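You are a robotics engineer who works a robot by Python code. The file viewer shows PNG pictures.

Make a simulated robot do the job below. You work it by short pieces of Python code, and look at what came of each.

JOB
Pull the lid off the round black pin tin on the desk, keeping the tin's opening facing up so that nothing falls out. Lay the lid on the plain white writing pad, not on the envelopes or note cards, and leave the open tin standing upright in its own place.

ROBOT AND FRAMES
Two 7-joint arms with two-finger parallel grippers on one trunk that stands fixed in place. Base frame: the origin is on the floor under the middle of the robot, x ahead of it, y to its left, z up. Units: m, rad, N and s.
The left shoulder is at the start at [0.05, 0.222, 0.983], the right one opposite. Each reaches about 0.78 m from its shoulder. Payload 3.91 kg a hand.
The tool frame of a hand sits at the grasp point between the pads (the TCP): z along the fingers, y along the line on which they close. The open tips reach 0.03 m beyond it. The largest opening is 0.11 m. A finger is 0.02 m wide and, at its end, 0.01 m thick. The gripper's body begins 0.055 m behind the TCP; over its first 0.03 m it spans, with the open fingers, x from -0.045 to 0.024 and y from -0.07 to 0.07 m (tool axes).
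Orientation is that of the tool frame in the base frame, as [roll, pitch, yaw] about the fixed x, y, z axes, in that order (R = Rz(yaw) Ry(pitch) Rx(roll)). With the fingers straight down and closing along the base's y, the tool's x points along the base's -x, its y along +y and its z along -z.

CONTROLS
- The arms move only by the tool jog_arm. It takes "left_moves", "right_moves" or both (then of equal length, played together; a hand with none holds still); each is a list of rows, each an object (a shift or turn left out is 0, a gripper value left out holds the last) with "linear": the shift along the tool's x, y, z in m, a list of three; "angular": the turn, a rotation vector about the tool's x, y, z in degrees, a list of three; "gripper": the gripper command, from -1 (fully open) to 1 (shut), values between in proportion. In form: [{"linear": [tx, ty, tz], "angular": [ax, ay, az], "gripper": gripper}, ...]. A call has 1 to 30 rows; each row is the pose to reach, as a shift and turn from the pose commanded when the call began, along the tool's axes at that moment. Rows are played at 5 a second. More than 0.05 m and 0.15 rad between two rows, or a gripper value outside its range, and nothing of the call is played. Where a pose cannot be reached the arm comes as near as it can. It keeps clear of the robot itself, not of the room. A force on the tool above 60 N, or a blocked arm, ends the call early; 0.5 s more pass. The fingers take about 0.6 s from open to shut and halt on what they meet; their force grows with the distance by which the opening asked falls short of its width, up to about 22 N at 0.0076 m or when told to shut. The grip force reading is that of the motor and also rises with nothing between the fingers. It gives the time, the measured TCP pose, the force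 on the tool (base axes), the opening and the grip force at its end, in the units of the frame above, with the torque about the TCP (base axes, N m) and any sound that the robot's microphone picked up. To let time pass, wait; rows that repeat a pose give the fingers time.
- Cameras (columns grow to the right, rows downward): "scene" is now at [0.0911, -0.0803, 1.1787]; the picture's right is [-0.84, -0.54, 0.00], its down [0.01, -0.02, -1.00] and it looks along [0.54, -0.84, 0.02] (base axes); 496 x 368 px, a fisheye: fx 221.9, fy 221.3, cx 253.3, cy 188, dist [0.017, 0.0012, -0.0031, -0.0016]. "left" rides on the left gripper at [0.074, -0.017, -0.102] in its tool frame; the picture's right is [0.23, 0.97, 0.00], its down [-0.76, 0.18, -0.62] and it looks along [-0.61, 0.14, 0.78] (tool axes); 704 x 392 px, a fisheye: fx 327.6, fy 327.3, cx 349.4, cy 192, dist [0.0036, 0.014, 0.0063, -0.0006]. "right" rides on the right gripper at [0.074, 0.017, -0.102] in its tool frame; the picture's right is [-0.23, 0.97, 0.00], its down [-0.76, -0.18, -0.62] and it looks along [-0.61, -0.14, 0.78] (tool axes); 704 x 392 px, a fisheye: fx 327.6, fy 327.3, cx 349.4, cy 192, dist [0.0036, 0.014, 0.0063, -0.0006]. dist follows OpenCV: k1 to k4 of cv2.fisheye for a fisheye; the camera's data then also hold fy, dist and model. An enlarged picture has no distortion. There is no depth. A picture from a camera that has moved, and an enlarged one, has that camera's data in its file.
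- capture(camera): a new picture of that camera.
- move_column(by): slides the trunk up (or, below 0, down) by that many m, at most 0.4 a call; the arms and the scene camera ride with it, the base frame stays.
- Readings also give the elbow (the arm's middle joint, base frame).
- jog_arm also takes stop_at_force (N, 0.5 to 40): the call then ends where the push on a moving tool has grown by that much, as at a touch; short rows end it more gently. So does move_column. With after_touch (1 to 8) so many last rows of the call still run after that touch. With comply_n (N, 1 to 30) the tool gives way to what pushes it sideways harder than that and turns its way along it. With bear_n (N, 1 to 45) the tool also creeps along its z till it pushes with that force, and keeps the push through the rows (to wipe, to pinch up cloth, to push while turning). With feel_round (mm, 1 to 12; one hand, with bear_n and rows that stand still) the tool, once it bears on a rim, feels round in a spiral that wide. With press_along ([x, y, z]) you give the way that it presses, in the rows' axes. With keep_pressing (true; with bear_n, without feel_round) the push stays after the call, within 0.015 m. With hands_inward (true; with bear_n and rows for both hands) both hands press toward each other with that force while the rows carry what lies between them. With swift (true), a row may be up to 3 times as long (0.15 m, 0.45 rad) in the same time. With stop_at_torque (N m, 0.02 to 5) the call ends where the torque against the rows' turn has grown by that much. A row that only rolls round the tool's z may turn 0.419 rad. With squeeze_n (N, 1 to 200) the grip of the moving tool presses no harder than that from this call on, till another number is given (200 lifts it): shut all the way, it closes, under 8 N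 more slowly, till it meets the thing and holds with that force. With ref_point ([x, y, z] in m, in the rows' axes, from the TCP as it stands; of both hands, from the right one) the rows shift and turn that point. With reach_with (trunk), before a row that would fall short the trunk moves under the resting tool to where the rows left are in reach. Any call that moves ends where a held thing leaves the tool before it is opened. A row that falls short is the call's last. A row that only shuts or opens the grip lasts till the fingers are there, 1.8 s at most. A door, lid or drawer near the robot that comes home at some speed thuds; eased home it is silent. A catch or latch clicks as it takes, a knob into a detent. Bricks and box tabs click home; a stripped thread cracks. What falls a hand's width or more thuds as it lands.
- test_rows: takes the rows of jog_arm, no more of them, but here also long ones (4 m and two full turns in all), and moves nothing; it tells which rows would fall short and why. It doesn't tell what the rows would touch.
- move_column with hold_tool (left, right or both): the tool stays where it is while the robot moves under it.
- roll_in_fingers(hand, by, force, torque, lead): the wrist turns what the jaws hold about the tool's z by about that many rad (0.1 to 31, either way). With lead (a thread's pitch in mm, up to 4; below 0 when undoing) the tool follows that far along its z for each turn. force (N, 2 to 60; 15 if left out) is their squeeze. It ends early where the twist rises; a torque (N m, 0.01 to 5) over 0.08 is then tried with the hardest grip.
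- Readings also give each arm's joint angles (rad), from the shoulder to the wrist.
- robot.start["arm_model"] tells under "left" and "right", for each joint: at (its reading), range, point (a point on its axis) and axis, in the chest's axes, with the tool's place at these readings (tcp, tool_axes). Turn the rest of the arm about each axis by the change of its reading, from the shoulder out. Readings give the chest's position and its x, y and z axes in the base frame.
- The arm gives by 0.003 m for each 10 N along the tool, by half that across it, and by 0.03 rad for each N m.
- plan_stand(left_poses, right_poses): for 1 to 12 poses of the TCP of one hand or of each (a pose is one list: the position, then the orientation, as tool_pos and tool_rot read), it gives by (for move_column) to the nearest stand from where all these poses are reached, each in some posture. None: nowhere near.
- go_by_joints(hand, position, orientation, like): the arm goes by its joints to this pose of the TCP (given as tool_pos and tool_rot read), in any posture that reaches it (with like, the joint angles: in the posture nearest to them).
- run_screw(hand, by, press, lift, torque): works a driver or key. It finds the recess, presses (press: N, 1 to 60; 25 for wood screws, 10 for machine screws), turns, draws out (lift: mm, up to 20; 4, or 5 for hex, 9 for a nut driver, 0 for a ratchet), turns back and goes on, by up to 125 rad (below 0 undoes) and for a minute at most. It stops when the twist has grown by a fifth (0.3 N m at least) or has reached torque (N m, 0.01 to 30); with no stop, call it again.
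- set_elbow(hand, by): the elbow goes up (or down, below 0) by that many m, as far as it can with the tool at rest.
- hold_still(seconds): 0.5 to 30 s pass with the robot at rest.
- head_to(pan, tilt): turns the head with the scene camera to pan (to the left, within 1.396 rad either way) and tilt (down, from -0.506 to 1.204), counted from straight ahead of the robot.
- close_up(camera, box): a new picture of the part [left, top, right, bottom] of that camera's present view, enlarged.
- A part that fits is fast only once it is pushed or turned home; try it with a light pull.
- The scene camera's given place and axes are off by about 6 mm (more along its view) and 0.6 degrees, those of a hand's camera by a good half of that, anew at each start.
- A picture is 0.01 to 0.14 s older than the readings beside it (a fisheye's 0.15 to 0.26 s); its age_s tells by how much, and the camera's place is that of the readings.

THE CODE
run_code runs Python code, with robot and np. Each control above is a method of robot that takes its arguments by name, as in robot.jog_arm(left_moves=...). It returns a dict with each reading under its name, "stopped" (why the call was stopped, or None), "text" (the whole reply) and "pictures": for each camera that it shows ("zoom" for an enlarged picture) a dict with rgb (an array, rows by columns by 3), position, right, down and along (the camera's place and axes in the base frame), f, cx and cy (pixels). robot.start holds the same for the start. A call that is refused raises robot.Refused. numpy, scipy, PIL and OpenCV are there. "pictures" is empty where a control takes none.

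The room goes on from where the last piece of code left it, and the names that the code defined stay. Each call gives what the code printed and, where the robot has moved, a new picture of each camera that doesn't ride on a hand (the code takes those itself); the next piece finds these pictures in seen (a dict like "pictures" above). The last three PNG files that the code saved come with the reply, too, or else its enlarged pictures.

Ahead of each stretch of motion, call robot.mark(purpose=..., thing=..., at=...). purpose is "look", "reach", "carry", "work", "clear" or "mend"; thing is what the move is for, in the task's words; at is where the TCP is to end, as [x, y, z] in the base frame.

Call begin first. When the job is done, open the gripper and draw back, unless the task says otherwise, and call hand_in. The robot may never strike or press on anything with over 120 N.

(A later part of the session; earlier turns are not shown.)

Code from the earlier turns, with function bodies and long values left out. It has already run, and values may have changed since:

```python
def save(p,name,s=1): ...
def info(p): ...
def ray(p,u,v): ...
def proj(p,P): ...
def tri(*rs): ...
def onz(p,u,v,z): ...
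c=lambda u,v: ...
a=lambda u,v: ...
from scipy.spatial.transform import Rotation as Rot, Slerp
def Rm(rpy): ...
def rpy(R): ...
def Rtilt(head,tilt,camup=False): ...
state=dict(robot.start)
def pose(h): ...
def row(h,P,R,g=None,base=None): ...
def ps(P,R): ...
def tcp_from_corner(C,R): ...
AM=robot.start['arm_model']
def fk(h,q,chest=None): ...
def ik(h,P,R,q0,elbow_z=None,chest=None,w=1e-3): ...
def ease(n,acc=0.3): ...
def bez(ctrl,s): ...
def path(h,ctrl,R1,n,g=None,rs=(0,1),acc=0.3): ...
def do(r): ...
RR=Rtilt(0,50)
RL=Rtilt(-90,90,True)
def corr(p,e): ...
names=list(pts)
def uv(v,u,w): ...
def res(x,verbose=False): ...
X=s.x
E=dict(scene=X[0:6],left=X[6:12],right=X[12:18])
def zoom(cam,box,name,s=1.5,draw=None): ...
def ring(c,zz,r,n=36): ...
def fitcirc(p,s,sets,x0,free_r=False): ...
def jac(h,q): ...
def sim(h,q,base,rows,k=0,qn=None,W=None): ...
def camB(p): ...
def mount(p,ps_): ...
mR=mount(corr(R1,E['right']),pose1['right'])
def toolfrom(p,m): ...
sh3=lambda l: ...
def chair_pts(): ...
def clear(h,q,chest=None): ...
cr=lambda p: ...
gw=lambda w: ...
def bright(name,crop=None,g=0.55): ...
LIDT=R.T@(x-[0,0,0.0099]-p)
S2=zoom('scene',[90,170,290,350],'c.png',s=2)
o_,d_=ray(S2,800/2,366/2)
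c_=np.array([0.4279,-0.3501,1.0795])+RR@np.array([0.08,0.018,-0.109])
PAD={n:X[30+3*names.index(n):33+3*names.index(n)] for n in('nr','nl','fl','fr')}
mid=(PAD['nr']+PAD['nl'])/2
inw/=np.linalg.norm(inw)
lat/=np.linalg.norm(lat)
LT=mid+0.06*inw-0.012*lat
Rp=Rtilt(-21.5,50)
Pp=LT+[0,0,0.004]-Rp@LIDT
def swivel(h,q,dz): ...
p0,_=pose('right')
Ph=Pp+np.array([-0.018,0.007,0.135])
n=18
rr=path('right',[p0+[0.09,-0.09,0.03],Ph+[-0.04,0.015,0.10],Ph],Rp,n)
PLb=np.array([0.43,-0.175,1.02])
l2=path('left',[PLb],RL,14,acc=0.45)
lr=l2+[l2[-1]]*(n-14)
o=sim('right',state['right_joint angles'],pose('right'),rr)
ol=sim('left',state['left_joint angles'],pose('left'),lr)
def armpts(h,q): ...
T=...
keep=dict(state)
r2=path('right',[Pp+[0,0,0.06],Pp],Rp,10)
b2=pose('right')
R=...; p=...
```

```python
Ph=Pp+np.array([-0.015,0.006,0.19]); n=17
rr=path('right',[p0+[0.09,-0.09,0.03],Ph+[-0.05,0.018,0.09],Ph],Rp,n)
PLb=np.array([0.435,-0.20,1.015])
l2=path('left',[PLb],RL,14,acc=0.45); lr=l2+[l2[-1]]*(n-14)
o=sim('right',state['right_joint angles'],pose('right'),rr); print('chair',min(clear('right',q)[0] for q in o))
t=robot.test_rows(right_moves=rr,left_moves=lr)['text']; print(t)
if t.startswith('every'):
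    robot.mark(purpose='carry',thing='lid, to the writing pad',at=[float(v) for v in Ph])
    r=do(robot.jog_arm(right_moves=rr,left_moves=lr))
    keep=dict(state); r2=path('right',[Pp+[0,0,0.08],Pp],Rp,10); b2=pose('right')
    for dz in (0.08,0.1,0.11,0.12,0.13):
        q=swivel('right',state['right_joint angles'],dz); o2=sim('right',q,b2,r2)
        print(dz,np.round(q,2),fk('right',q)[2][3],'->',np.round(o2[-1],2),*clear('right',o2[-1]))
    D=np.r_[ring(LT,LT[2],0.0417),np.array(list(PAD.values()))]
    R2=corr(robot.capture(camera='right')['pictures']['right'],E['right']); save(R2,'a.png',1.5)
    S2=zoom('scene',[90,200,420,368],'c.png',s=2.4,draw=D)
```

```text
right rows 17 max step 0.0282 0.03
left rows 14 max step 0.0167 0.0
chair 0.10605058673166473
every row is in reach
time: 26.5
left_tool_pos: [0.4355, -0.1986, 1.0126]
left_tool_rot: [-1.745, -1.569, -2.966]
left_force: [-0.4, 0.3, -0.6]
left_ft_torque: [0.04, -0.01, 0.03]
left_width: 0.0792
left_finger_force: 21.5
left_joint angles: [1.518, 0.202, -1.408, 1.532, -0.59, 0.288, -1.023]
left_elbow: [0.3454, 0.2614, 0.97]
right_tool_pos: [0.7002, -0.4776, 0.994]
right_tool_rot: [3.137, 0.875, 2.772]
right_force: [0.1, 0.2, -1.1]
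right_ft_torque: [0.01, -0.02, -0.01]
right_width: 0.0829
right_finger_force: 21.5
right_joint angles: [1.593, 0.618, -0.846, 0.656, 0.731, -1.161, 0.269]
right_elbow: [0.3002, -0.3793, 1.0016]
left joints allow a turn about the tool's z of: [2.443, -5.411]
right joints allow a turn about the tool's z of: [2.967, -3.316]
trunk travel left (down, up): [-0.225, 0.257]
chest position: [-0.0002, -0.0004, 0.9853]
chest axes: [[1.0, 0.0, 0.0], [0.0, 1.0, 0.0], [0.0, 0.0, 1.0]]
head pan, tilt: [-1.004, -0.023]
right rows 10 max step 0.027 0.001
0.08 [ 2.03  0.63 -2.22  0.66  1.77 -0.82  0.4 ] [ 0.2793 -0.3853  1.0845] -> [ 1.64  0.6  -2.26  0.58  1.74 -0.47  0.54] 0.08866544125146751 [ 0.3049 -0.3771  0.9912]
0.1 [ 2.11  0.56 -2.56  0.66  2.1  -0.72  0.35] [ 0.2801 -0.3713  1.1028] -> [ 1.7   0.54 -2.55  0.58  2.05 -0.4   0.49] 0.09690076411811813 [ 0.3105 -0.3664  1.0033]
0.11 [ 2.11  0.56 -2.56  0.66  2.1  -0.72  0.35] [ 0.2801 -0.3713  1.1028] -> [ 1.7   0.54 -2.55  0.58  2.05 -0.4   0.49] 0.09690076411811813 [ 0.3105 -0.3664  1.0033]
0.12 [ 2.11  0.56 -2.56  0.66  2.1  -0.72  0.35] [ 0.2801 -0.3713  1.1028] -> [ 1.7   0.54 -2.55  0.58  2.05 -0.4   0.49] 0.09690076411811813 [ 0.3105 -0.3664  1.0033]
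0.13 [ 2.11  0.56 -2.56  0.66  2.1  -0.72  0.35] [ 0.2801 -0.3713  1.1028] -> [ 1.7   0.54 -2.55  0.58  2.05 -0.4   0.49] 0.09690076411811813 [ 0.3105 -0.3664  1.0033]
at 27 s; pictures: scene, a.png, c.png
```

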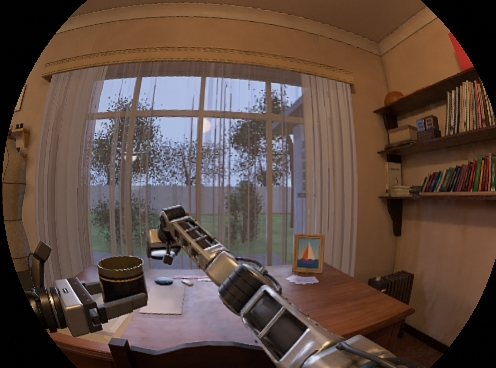

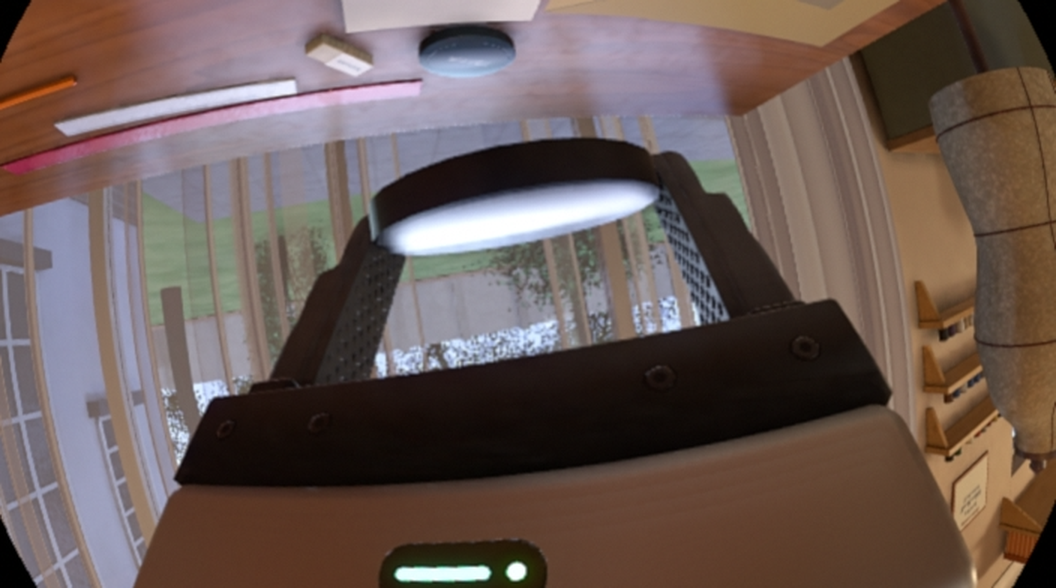

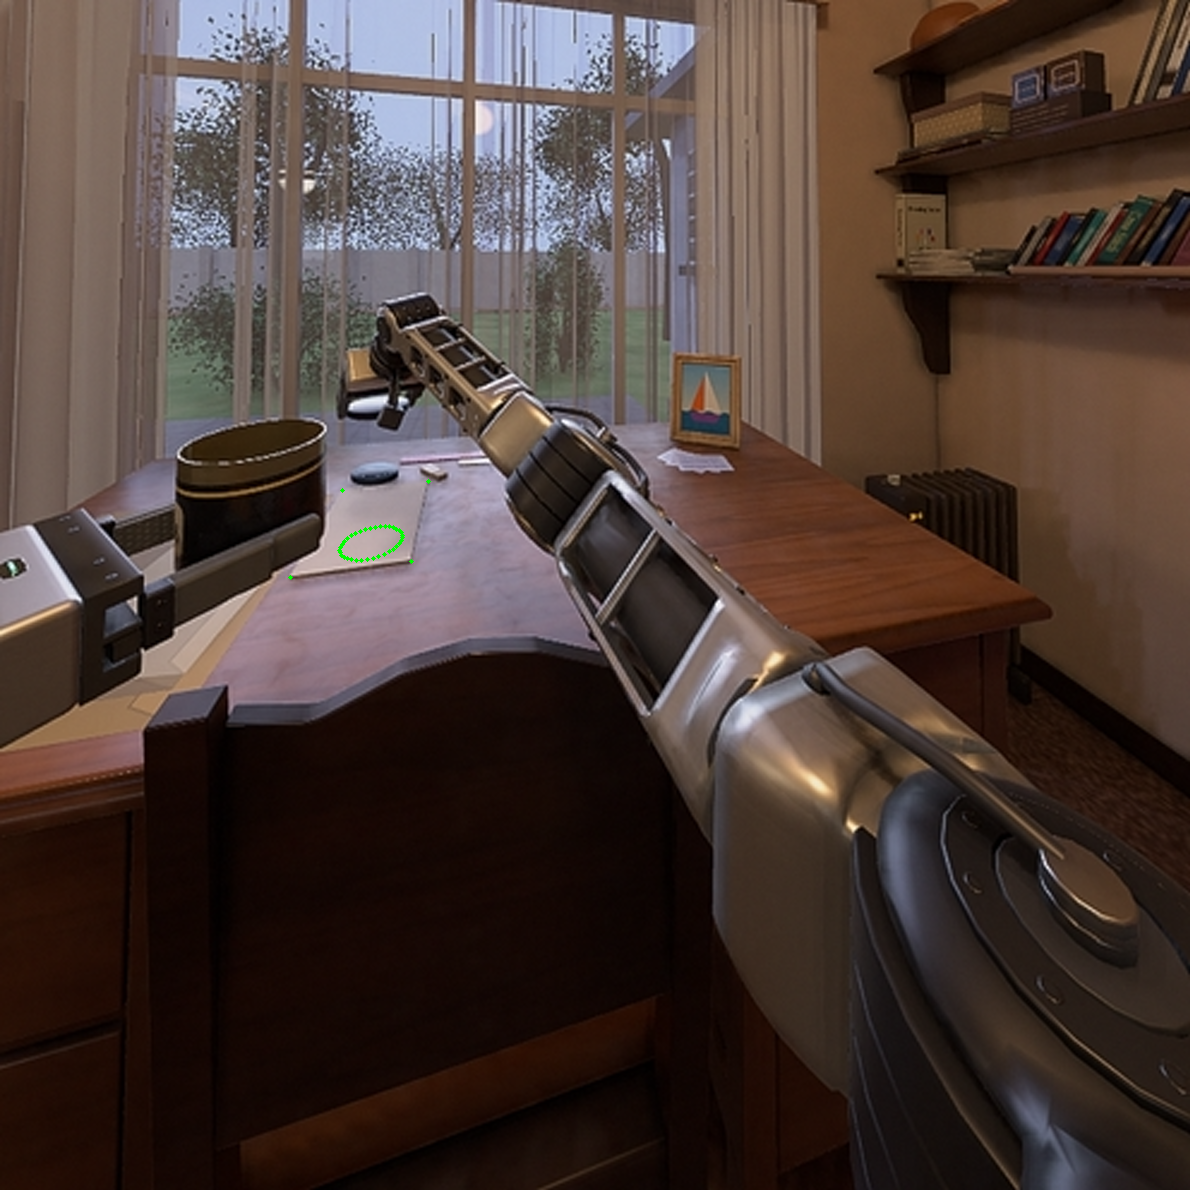

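```python
robot.mark(purpose='carry',thing='lid, to the writing pad',at=[float(v) for v in Pp])
r=do(robot.set_elbow(hand='right',by=0.09))
r2=path('right',[Pp+[0,0,0.08],Pp+[0,0,0.012]],Rp,12,acc=0.4)
o2=sim('right',state['right_joint angles'],pose('right'),r2+[row('right',Pp,Rp)]); cl=clear('right',o2[-1]); print(np.round(o2[-1],2),cl)
t=robot.test_rows(right_moves=r2+[row('right',Pp-[0,0,0.004],Rp)])['text']; print(t)
if cl[0]>0.083 and t.startswith('every'):
    r=do(robot.jog_arm(right_moves=r2))
    D=np.r_[ring(LT,LT[2],0.0417),np.array(list(PAD.values()))]
    A=zoom('right',[130,0,600,260],'a.png',draw=D)
    S2=zoom('scene',[110,240,300,368],'c.png',s=2.2,draw=D)
```

```text
time: 28.7
left_tool_pos: [0.4354, -0.1986, 1.0127]
left_tool_rot: [-1.568, -1.568, 3.14]
left_force: [0.0, 0.1, -1.4]
left_ft_torque: [0.0, -0.02, 0.0]
left_width: 0.0792
left_finger_force: 21.7
left_joint angles: [1.531, 0.204, -1.422, 1.532, -0.546, 0.283, -1.056]
left_elbow: [0.3447, 0.2607, 0.9772]
right_tool_pos: [0.6995, -0.4765, 0.9933]
right_tool_rot: [3.138, 0.875, 2.772]
right_force: [0.8, -0.4, -0.7]
right_ft_torque: [-0.03, -0.01, 0.01]
right_width: 0.0829
right_finger_force: 21.6
right_joint angles: [2.054, 0.614, -2.316, 0.654, 1.859, -0.791, 0.394]
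right_elbow: [0.2771, -0.3842, 1.0871]
trunk travel left (down, up): [-0.225, 0.257]
chest position: [-0.0002, -0.0003, 0.9848]
chest axes: [[1.0, 0.0, 0.0], [0.0, 1.0, -0.0001], [0.0, 0.0001, 1.0]]
head pan, tilt: [-1.004, -0.023]
right rows 12 max step 0.0242 0.001
[ 1.67  0.58 -2.35  0.58  1.83 -0.45  0.53] (np.float64(0.09145748952981286), array([ 0.3065, -0.3741,  0.995 ]))
every row is in reach
time: 31.5
left_tool_pos: [0.4354, -0.1987, 1.0127]
left_tool_rot: [-1.736, -1.568, -2.975]
left_force: [-0.1, 0.0, -1.0]
left_ft_torque: [0.01, 0.01, 0.0]
left_width: 0.0792
left_finger_force: 22.0
left_joint angles: [1.529, 0.204, -1.422, 1.532, -0.546, 0.283, -1.056]
left_elbow: [0.3447, 0.2607, 0.9772]
right_tool_pos: [0.7173, -0.484, 0.8122]
right_tool_rot: [3.138, 0.874, 2.764]
right_force: [0.4, 0.5, 0.1]
right_ft_torque: [0.01, -0.03, 0.0]
right_width: 0.0829
right_finger_force: 21.6
right_joint angles: [1.616, 0.625, -2.054, 0.574, 1.569, -0.541, 0.539]
right_elbow: [0.3058, -0.3815, 0.9844]
right joints allow a turn about the tool's z of: [2.443, -3.491]
trunk travel left (down, up): [-0.225, 0.257]
chest position: [-0.0001, -0.0004, 0.9852]
chest axes: [[1.0, 0.0, -0.0001], [0.0, 1.0, 0.0], [0.0001, 0.0, 1.0]]
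head pan, tilt: [-1.004, -0.023]
at 32 s; pictures: scene, a.png, c.png
```

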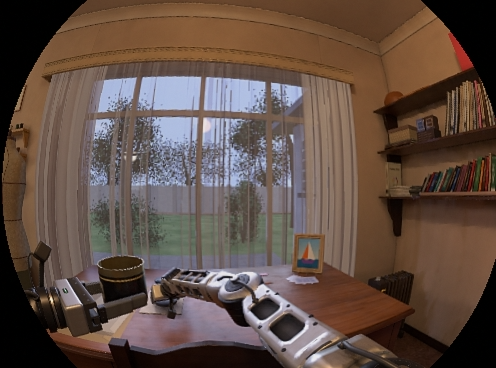

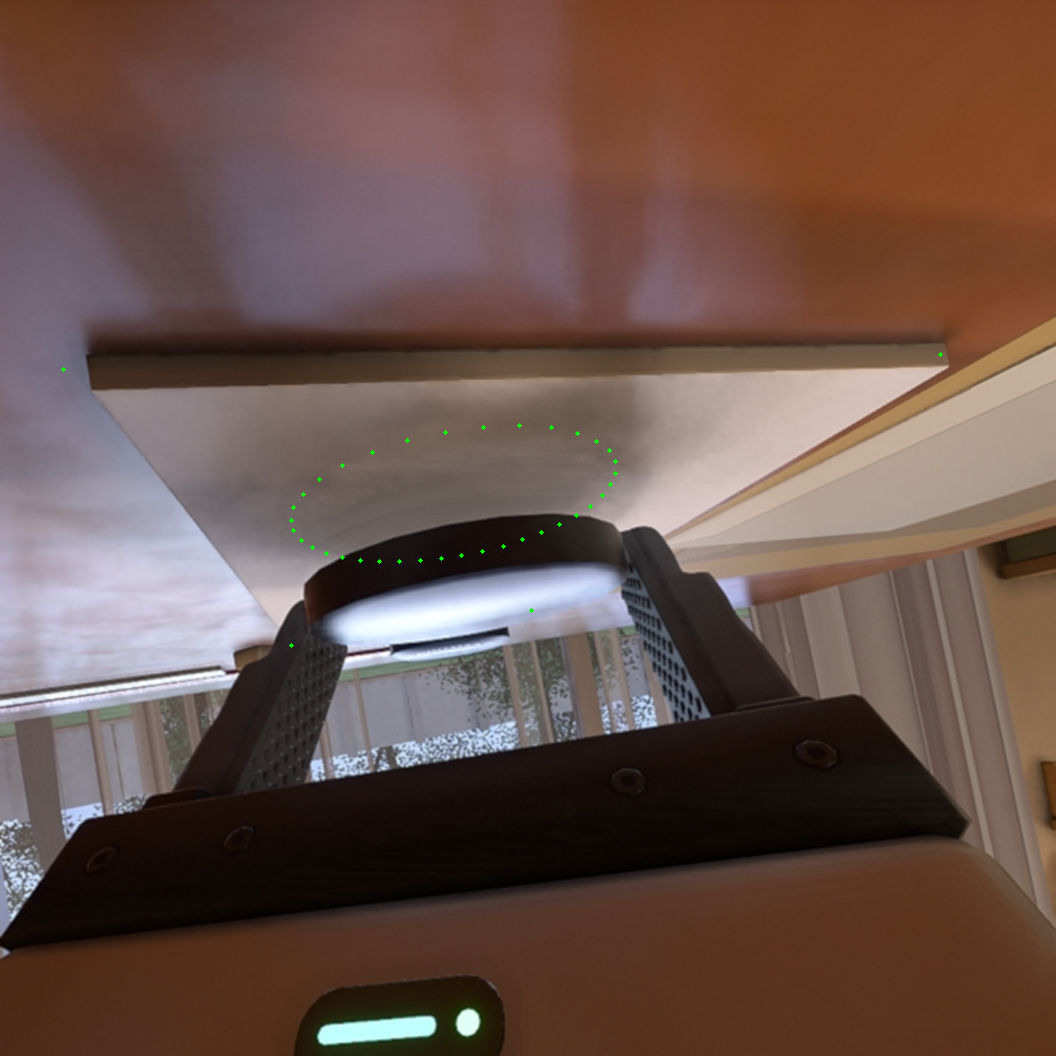

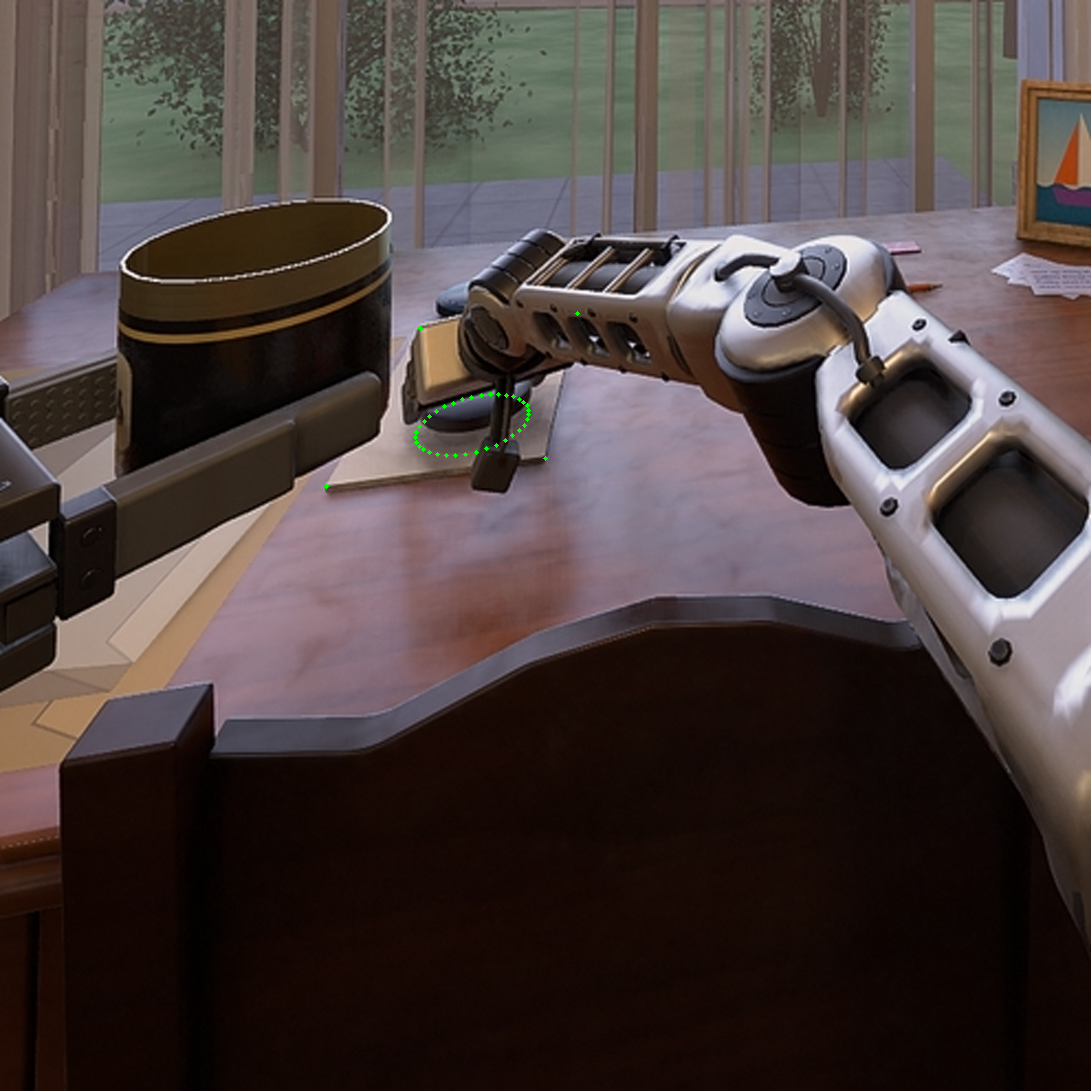

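```python
p,R=pose('right')
robot.mark(purpose='carry',thing='lid, onto the writing pad',at=[float(v) for v in Pp])
r=do(robot.jog_arm(right_moves=[row('right',p-[0,0,d],R) for d in (0.003,0.006,0.008,0.010,0.0115,0.013,0.0145,0.016)],stop_at_force=2.5))
A=zoom('right',[130,0,600,260],'a.png')
```

```text
time: 33.4
left_tool_pos: [0.4354, -0.1986, 1.0126]
left_tool_rot: [-1.725, -1.57, -2.984]
left_force: [0.4, 0.4, -0.6]
left_ft_torque: [0.04, -0.02, -0.03]
left_width: 0.0792
left_finger_force: 21.4
left_joint angles: [1.529, 0.204, -1.422, 1.532, -0.546, 0.283, -1.056]
left_elbow: [0.3447, 0.2607, 0.9772]
right_tool_pos: [0.7164, -0.4847, 0.8021]
right_tool_rot: [3.14, 0.873, 2.763]
right_force: [0.1, -0.2, 0.3]
right_ft_torque: [-0.04, -0.01, -0.03]
right_width: 0.0829
right_finger_force: 21.6
right_joint angles: [1.592, 0.621, -2.047, 0.564, 1.562, -0.525, 0.543]
right_elbow: [0.3004, -0.3785, 0.9793]
right joints allow a turn about the tool's z of: [2.443, -3.491]
trunk travel left (down, up): [-0.226, 0.256]
chest position: [-0.0002, -0.0004, 0.9852]
chest axes: [[1.0, 0.0, 0.0], [0.0, 1.0, 0.0], [0.0, 0.0, 1.0]]
head pan, tilt: [-1.004, -0.023]
stopped in row 7 (right hand): the force on the tool changed by as much as was asked; the commanded pose now lies on the row's line, as far along as the tool got
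at 33 s; pictures: scene, a.png
```

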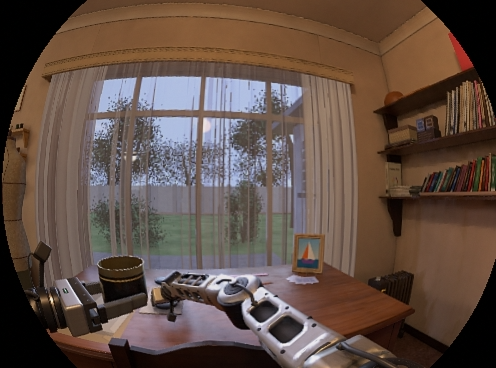

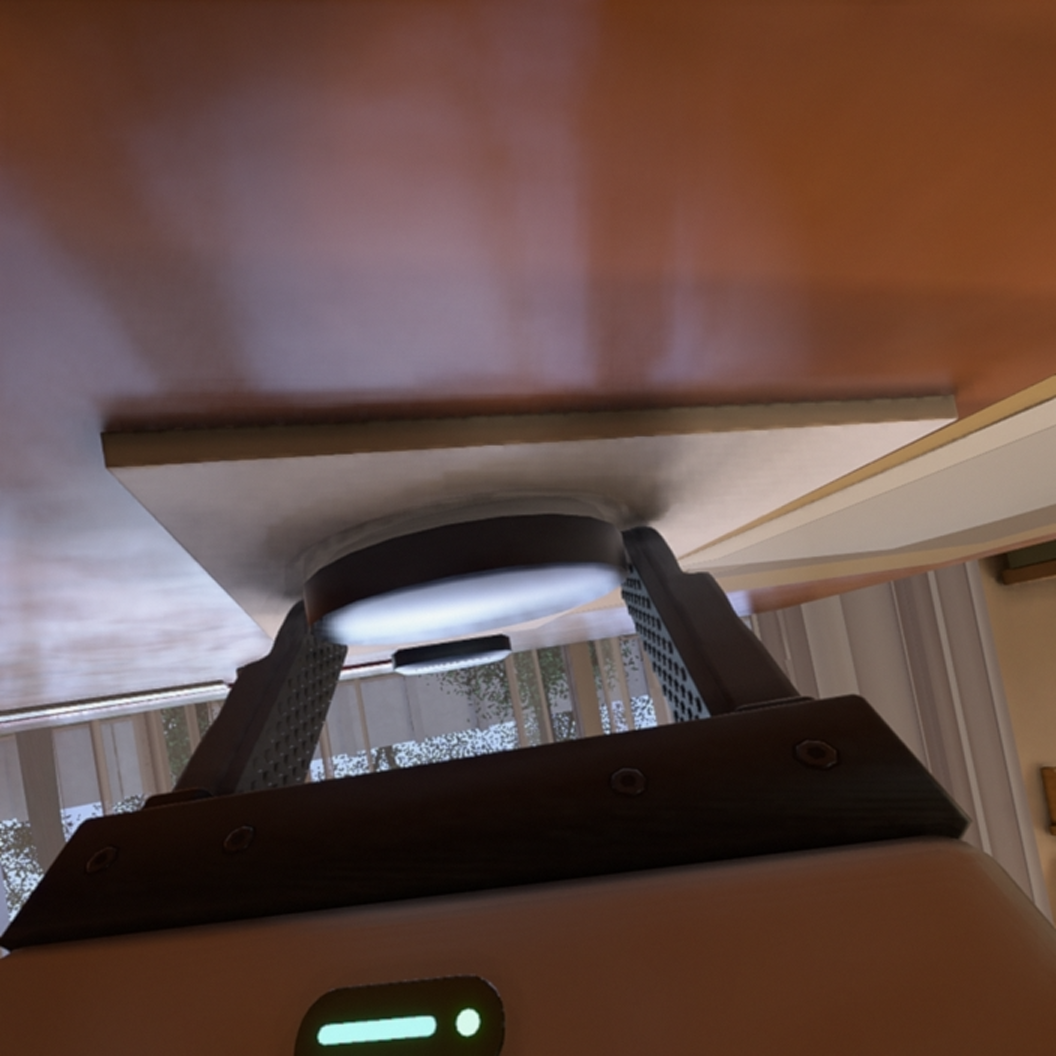

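```python
# tin in the left hand (measured at the first hold): centre 0.0145 beyond the TCP, base 0.0185 under it
TL=np.array([0.0,-0.0145,-0.0185])
def bodygrip(base): return tcp_from_corner(np.array(base)+[0.008,0,0.041],RR)
HOME=np.array([0.5375,-0.581,0.769])
def plan_back(PL2,n=24,show=True):
    p0,R0_=pose('right'); Pb=bodygrip(PL2+TL); Ppre2=Pb+[-0.025,0,0.06]
    rr=path('right',[p0+[-0.01,0.0,0.22],[0.62,-0.46,1.17],[Ppre2[0]+0.03,Ppre2[1]-0.03,1.16],Ppre2],RR,n,g=gw(0.098),rs=(0.12,0.9),acc=0.28)
    l2=path('left',[PL2],RL,12,acc=0.45); lr=[{'linear':[0,0,0]}]*(n-12)+l2
    o=sim('right',state['right_joint angles'],pose('right'),rr); ol=sim('left',state['left_joint angles'],pose('left'),lr)
    for q,ql in zip(o,ol):
        S,p,R=armpts('right',q); pl,Rl,_=fk('left',ql); T=np.r_[ring(pl+TL,pl[2]+0.056,0.04),ring(pl+TL,pl[2]-0.02,0.055)]
        cam=p+R@np.array([0.08,0.018,-0.109]); F=np.array([p+R@np.array([0.01,sy*0.055,zz]) for sy in(1,-1) for zz in (0.03,0,-0.05)])
        if show: print(np.round(p,3),np.round(q,2),'chair %.3f'%clear('right',q)[0],'arm-tin %.3f'%np.linalg.norm(S[:,None]-T[None],axis=2).min(),'cam-tin %.3f'%np.linalg.norm(T-cam,axis=1).min(),'fing %.3f'%np.linalg.norm(F[:,None]-T[None],axis=2).min())
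    Ph_=bodygrip(HOME); way=[Pb,Pb+[0.01,-0.07,0.005],Pb+[0.05,-0.16,-0.03],Ph_+[-0.01,0.01,0.1],Ph_]
    fine=[Ppre2+(Pb-Ppre2)*t for t in (0.3,0.6)]+[a+(b-a)*t for a,b in zip(way,way[1:]) for t in (0,0.25,0.5,0.75)]+[Ph_]
    o3=sim('right',o[-1],pose('right'),[row('right',P,RR) for P in fine])
    for q in o3[::3]+[o3[-1]]: print('   ',np.round(q,2),*clear('right',q))
    print(robot.test_rows(right_moves=rr+[row('right',P,RR) for P in way],left_moves=lr+[lr[-1]]*5)['text'])
    return rr,lr,Ppre2
PL2=np.array([0.44,-0.32,1.0126]); rr,lr,Ppre2=plan_back(PL2)
```

```text
right rows 24 max step 0.0318 0.027
left rows 12 max step 0.0173 0.0
Traceback (most recent call last):
  File "code33", line 21, in <module>
    PL2=np.array([0.44,-0.32,1.0126]); rr,lr,Ppre2=plan_back(PL2)
                                                   ~~~~~~~~~^^^^^
  File "code33", line 10, in plan_back
    o=sim('right',state['right_joint angles'],pose('right'),rr); ol=sim('left',state['left_joint angles'],pose('left'),lr)
                                                                    ~~~^^^^^^^^^^^^^^^^^^^^^^^^^^^^^^^^^^^^^^^^^^^^^^^^^^^
  File "code15", line 28, in sim
    P=base[0]+base[1]@np.array(r_['linear']); R=base[1]@Rot.from_rotvec(np.radians(r_['angular'])).as_matrix()
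                                                                                   ~~^^^^^^^^^^^
KeyError: 'angular'
at 33 s; pictures: none, as the robot has not moved
```

```python
_sim=sim
def sim(h,q,base,rows,**k): return _sim(h,q,base,[{'linear':[0,0,0],'angular':[0,0,0],**r_} for r_ in rows],**k)
rr,lr,Ppre2=plan_back(PL2)
```

```text
right rows 24 max step 0.0318 0.027
left rows 12 max step 0.0173 0.0
[ 0.716 -0.485  0.805] [ 1.6   0.62 -2.04  0.57  1.57 -0.53  0.53] chair 0.083 arm-tin 0.138 cam-tin 0.273 fing 0.320
[ 0.716 -0.485  0.811] [ 1.61  0.63 -2.05  0.58  1.56 -0.54  0.54] chair 0.087 arm-tin 0.138 cam-tin 0.269 fing 0.317
[ 0.715 -0.485  0.822] [ 1.64  0.64 -2.05  0.6   1.55 -0.56  0.55] chair 0.094 arm-tin 0.139 cam-tin 0.262 fing 0.311
[ 0.714 -0.484  0.84 ] [ 1.68  0.66 -2.06  0.64  1.54 -0.59  0.55] chair 0.106 arm-tin 0.141 cam-tin 0.250 fing 0.301
[ 0.711 -0.484  0.865] [ 1.74  0.68 -2.06  0.68  1.53 -0.63  0.56] chair 0.118 arm-tin 0.144 cam-tin 0.235 fing 0.289
[ 0.706 -0.483  0.894] [ 1.81  0.71 -2.05  0.73  1.54 -0.68  0.52] chair 0.130 arm-tin 0.153 cam-tin 0.219 fing 0.275
[ 0.7   -0.481  0.925] [ 1.87  0.74 -2.04  0.78  1.56 -0.73  0.47] chair 0.142 arm-tin 0.164 cam-tin 0.205 fing 0.262
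[ 0.691 -0.478  0.955] [ 1.94  0.77 -2.03  0.82  1.57 -0.79  0.43] chair 0.153 arm-tin 0.174 cam-tin 0.193 fing 0.249
[ 0.68  -0.474  0.985] [ 2.01  0.8  -2.02  0.87  1.57 -0.85  0.4 ] chair 0.162 arm-tin 0.179 cam-tin 0.184 fing 0.238
[ 0.667 -0.469  1.013] [ 2.08  0.83 -2.01  0.93  1.58 -0.9   0.38] chair 0.171 arm-tin 0.186 cam-tin 0.178 fing 0.228
[ 0.651 -0.463  1.04 ] [ 2.15  0.86 -2.    0.99  1.58 -0.96  0.37] chair 0.179 arm-tin 0.194 cam-tin 0.175 fing 0.219
[ 0.632 -0.455  1.064] [ 2.22  0.89 -1.99  1.06  1.58 -1.02  0.36] chair 0.185 arm-tin 0.203 cam-tin 0.170 fing 0.204
[ 0.611 -0.446  1.086] [ 2.3   0.93 -1.98  1.15  1.58 -1.09  0.37] chair 0.190 arm-tin 0.211 cam-tin 0.159 fing 0.185
[ 0.588 -0.436  1.105] [ 2.37  0.97 -1.97  1.23  1.58 -1.15  0.38] chair 0.193 arm-tin 0.206 cam-tin 0.148 fing 0.166
[ 0.562 -0.424  1.12 ] [ 2.43  1.02 -1.96  1.33  1.58 -1.21  0.4 ] chair 0.196 arm-tin 0.190 cam-tin 0.137 fing 0.144
[ 0.536 -0.411  1.132] [ 2.5   1.06 -1.95  1.43  1.58 -1.27  0.42] chair 0.197 arm-tin 0.169 cam-tin 0.127 fing 0.123
[ 0.508 -0.397  1.139] [ 2.56  1.11 -1.93  1.54  1.59 -1.33  0.46] chair 0.197 arm-tin 0.148 cam-tin 0.120 fing 0.093
[ 0.48  -0.382  1.142] [ 2.61  1.16 -1.91  1.64  1.6  -1.39  0.49] chair 0.197 arm-tin 0.130 cam-tin 0.119 fing 0.062
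[ 0.455 -0.367  1.141] [ 2.65  1.2  -1.9   1.75  1.62 -1.43  0.53] chair 0.196 arm-tin 0.119 cam-tin 0.123 fing 0.046
[ 0.434 -0.355  1.138] [ 2.69  1.23 -1.88  1.84  1.63 -1.47  0.59] chair 0.195 arm-tin 0.111 cam-tin 0.129 fing 0.049
[ 0.42  -0.345  1.132] [ 2.71  1.26 -1.88  1.91  1.63 -1.49  0.64] chair 0.194 arm-tin 0.106 cam-tin 0.136 fing 0.038
[ 0.412 -0.339  1.127] [ 2.72  1.27 -1.87  1.95  1.63 -1.5   0.67] chair 0.193 arm-tin 0.103 cam-tin 0.140 fing 0.032
[ 0.408 -0.336  1.124] [ 2.72  1.28 -1.87  1.98  1.63 -1.51  0.68] chair 0.192 arm-tin 0.101 cam-tin 0.143 fing 0.032
[ 0.406 -0.335  1.122] [ 2.72  1.28 -1.87  1.99  1.63 -1.51  0.69] chair 0.192 arm-tin 0.100 cam-tin 0.144 fing 0.032
    [ 2.69  1.31 -1.9   2.03  1.59 -1.47  0.71] 0.18717874479970398 [ 0.0972 -0.5051  1.0684]
    [ 2.62  1.38 -1.95  2.05  1.5  -1.37  0.67] 0.1756050084882808 [ 0.093  -0.5116  1.0451]
    [ 2.62  1.45 -1.96  1.92  1.52 -1.37  0.48] 0.17124436384215674 [ 0.0834 -0.5158  1.0286]
    [ 2.55  1.48 -2.01  1.72  1.53 -1.24  0.24] 0.16632186058351328 [ 0.0811 -0.5175  1.0168]
    [ 2.44  1.49 -2.09  1.52  1.6  -1.04  0.02] 0.16121235165621545 [ 0.0833 -0.518   1.0092]
    [ 2.27  1.46 -2.19  1.35  1.76 -0.8  -0.18] 0.14170700388192856 [ 0.0941 -0.5167  1.0074]
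    [ 2.09  1.43 -2.27  1.3   1.93 -0.56 -0.31] 0.11571538487473372 [ 0.1057 -0.5151  1.0023]
    [ 2.09  1.43 -2.27  1.3   1.93 -0.56 -0.31] 0.11571538487473372 [ 0.1057 -0.5151  1.0023]
every row is in reach
at 33 s; pictures: scene
```

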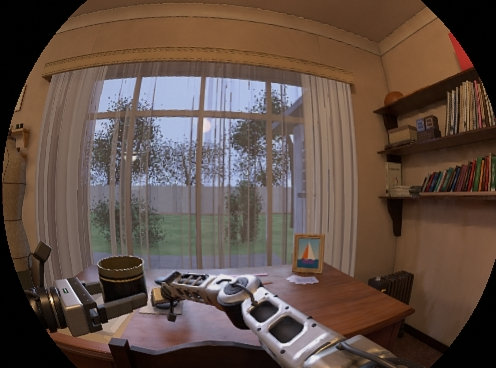

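```python
p,R=pose('right')
robot.mark(purpose='clear',thing='lid on the writing pad',at=[float(v) for v in p])
r=robot.jog_arm(right_moves=[{'gripper':gw(0.088)},{'gripper':gw(0.098)}]); state.update({k:v for k,v in r.items() if k!='pictures'})
print(r['stopped'],r['right_width'],r['right_force'],r['right_tool_pos'],r.get('heard'))
A=zoom('right',[130,0,600,260],'a.png')
if r['right_width']>0.094:
    rr,lr,Ppre2=plan_back(PL2,show=False)
    robot.mark(purpose='reach',thing='open pin tin in the left hand',at=[float(v) for v in Ppre2])
    r=do(robot.jog_arm(right_moves=rr,left_moves=lr))
    pl,_=pose('left'); D=np.r_[ring(pl+TL,(pl+TL)[2]+0.0725,0.0395)]
    A=zoom('right',[150,0,550,230],'b.png',draw=D); B=zoom('left',[150,0,550,260],'c.png',draw=D)
```

```text
None 0.098 [0.2, 0.9, 0.3] [0.7164, -0.4846, 0.8021] None
right rows 24 max step 0.0318 0.027
left rows 12 max step 0.0173 0.0
    [ 2.69  1.31 -1.9   2.03  1.59 -1.47  0.71] 0.18725549597008737 [ 0.0971 -0.5051  1.0684]
    [ 2.62  1.38 -1.96  2.05  1.5  -1.37  0.67] 0.1756684591057445 [ 0.093  -0.5116  1.0452]
    [ 2.62  1.45 -1.96  1.92  1.52 -1.37  0.48] 0.17128619163622055 [ 0.0834 -0.5158  1.0287]
    [ 2.55  1.48 -2.01  1.72  1.53 -1.24  0.24] 0.16635109946808083 [ 0.0811 -0.5175  1.0169]
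    [ 2.44  1.49 -2.1   1.52  1.6  -1.04  0.02] 0.16123795106421074 [ 0.0833 -0.518   1.0092]
    [ 2.27  1.46 -2.19  1.35  1.76 -0.8  -0.18] 0.14173348365549698 [ 0.0941 -0.5167  1.0074]
    [ 2.09  1.43 -2.27  1.3   1.93 -0.56 -0.31] 0.11573986477036599 [ 0.1057 -0.5151  1.0024]
    [ 2.09  1.43 -2.27  1.3   1.93 -0.56 -0.31] 0.11573986477036599 [ 0.1057 -0.5151  1.0024]
every row is in reach
time: 39.2
left_tool_pos: [0.4395, -0.3196, 1.0126]
left_tool_rot: [-1.671, -1.57, -3.041]
left_force: [0.0, 0.0, -1.4]
left_ft_torque: [0.0, -0.01, -0.01]
left_width: 0.0792
left_finger_force: 21.4
left_joint angles: [1.525, -0.225, -1.386, 1.056, -0.576, 0.335, -1.11]
left_elbow: [0.3357, 0.1378, 0.9718]
right_tool_pos: [0.4079, -0.333, 1.121]
right_tool_rot: [-3.136, 0.878, 3.139]
right_force: [0.0, 0.4, 0.2]
right_ft_torque: [0.01, 0.0, -0.01]
right_width: 0.098
right_finger_force: 0.0
right_joint angles: [2.601, 1.286, -1.733, 1.993, 1.599, -1.541, 0.703]
right_elbow: [0.1094, -0.5005, 1.0689]
left joints allow a turn about the tool's z of: [2.269, -5.236]
right joints allow a turn about the tool's z of: [2.269, -3.665]
trunk travel left (down, up): [-0.226, 0.256]
chest position: [-0.0014, 0.0005, 0.9832]
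chest axes: [[1.0, 0.0, -0.0001], [0.0, 1.0, 0.0], [0.0001, 0.0, 1.0]]
head pan, tilt: [-1.004, -0.023]
at 39 s; pictures: scene, a.png, b.png, c.png
```

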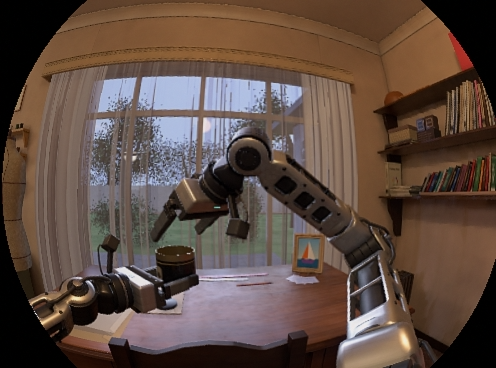

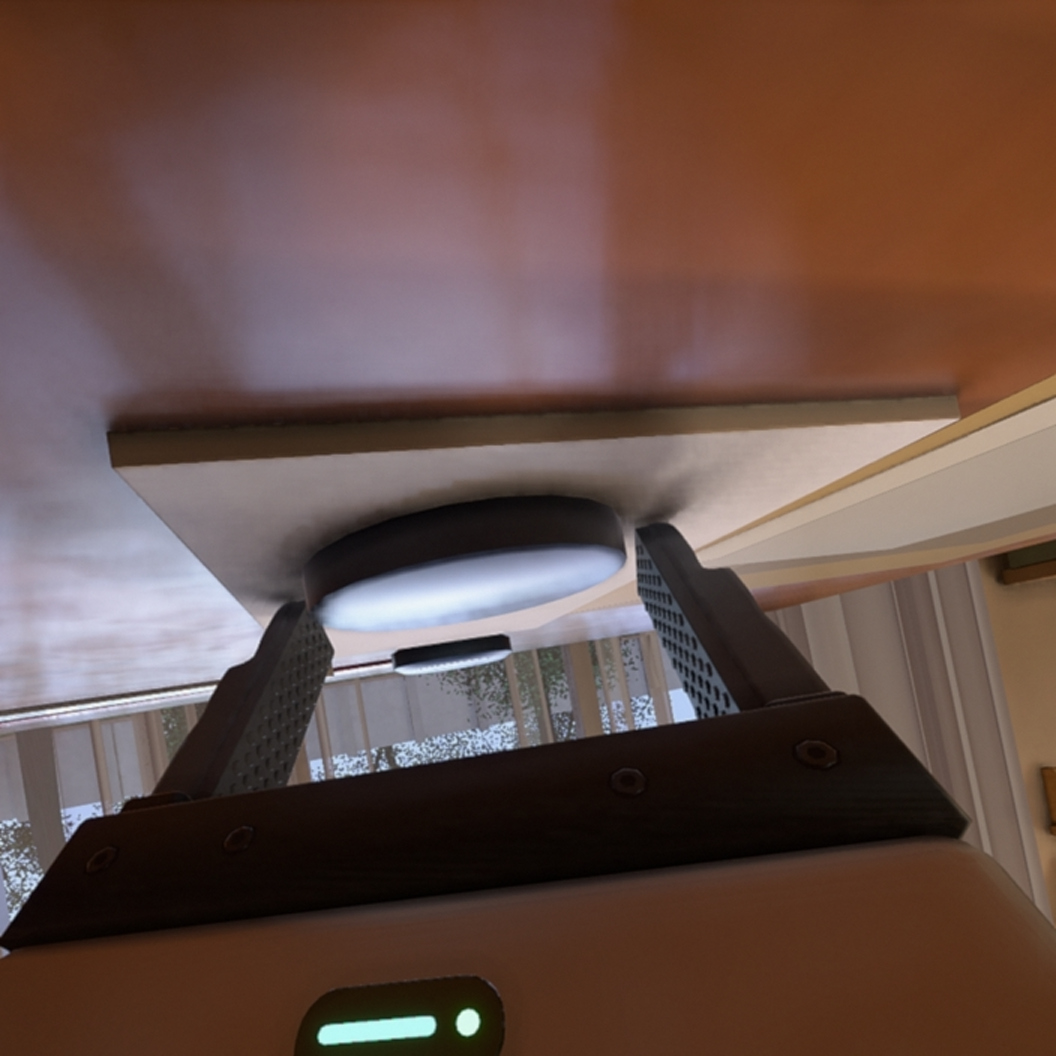

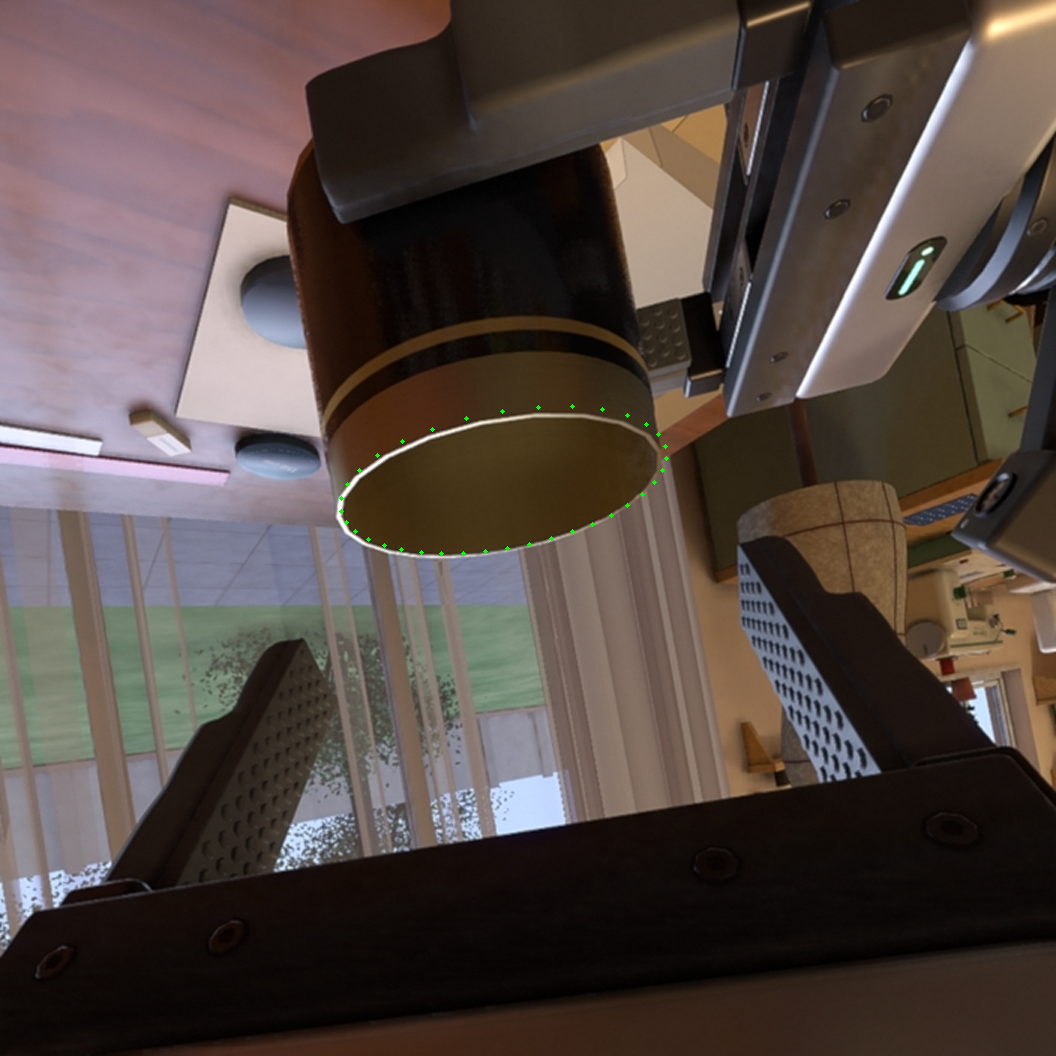

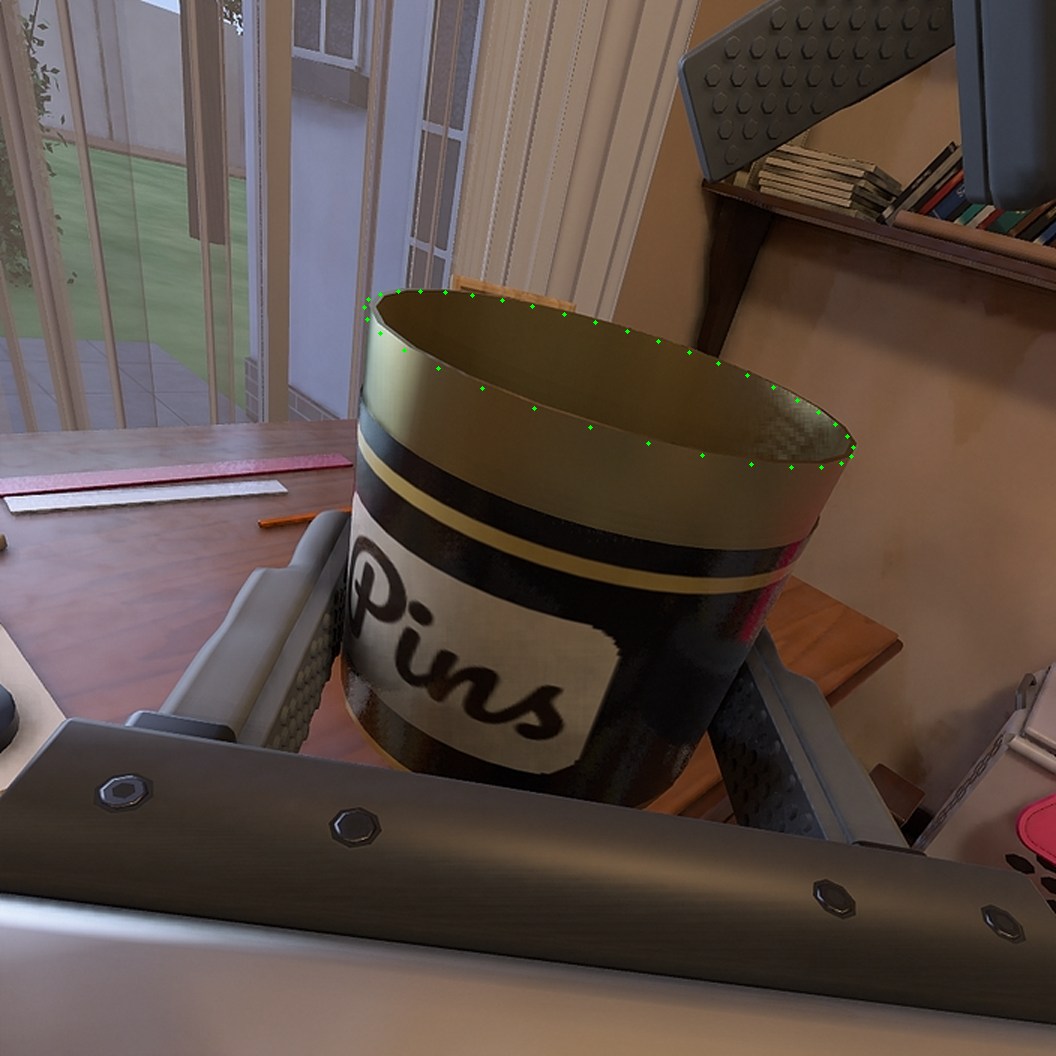

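```python
x,e=fitcirc(A,1.5,[(0,0.0392,[(338,516),(346,489),(380,459),(440,431),(510,416),(580,414),(630,423),(660,445),(664,464),(645,494),(590,526),(520,548),(450,557),(390,553),(350,538)])],[0.44,-0.334,1.067]); print(x,e)
pr,Rr=toolfrom(A,mR); pl,_=pose('left'); print('right by cam',pr,'tin base by left',pl+TL)
baseT=0.5*(x-[0,0,0.073])+0.5*(pl+TL); pnow=0.5*(pr+pose('right')[0])
Pb=bodygrip(baseT); shift=Pb-pnow; print(Pb,shift)
p0,_=pose('right')
rr=path('right',[p0+shift*[0.7,1,0.4],p0+shift],RR,9,acc=0.45)
t=robot.test_rows(right_moves=rr)['text']; print(t)
if t.startswith('every'):
    robot.mark(purpose='reach',thing='open pin tin in the left hand',at=[float(v) for v in Pb])
    r=do(robot.jog_arm(right_moves=rr))
    A=zoom('right',[150,0,550,260],'b.png'); B=zoom('left',[150,0,550,260],'c.png')
```

```text
[ 0.4377 -0.3348  1.0685] [-0.1 -0.3 -0.2  0.  -0.1 -0.1  0.1  0.1  0.2 -0.  -0.5 -0.4 -0.1  0.2
  0.6]
right by cam [ 0.407  -0.3346  1.1215] tin base by left [ 0.4395 -0.3341  0.9941]
[ 0.43   -0.3345  1.0627] [ 0.0226 -0.0006 -0.0585]
right rows 9 max step 0.012 0.002
every row is in reach
time: 41.3
left_tool_pos: [0.4396, -0.3197, 1.0126]
left_tool_rot: [-1.754, -1.57, -2.957]
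left_force: [-0.5, 0.3, -2.1]
left_ft_torque: [0.05, -0.03, -0.02]
left_width: 0.0792
left_finger_force: 21.7
left_joint angles: [1.525, -0.225, -1.386, 1.056, -0.576, 0.335, -1.11]
left_elbow: [0.3331, 0.1352, 0.9719]
right_tool_pos: [0.4314, -0.3309, 1.0605]
right_tool_rot: [3.137, 0.871, 3.141]
right_force: [-0.5, 0.0, -1.1]
right_ft_torque: [0.0, 0.02, 0.02]
right_width: 0.098
right_finger_force: 0.1
right_joint angles: [2.466, 1.361, -1.782, 2.096, 1.484, -1.401, 0.742]
right_elbow: [0.1047, -0.5086, 1.0431]
right joints allow a turn about the tool's z of: [2.269, -3.665]
trunk travel left (down, up): [-0.226, 0.256]
chest position: [-0.0014, 0.0005, 0.9832]
chest axes: [[1.0, 0.0, -0.0001], [0.0, 1.0, 0.0], [0.0001, 0.0, 1.0]]
head pan, tilt: [-1.004, -0.023]
at 41 s; pictures: scene, b.png, c.png
```

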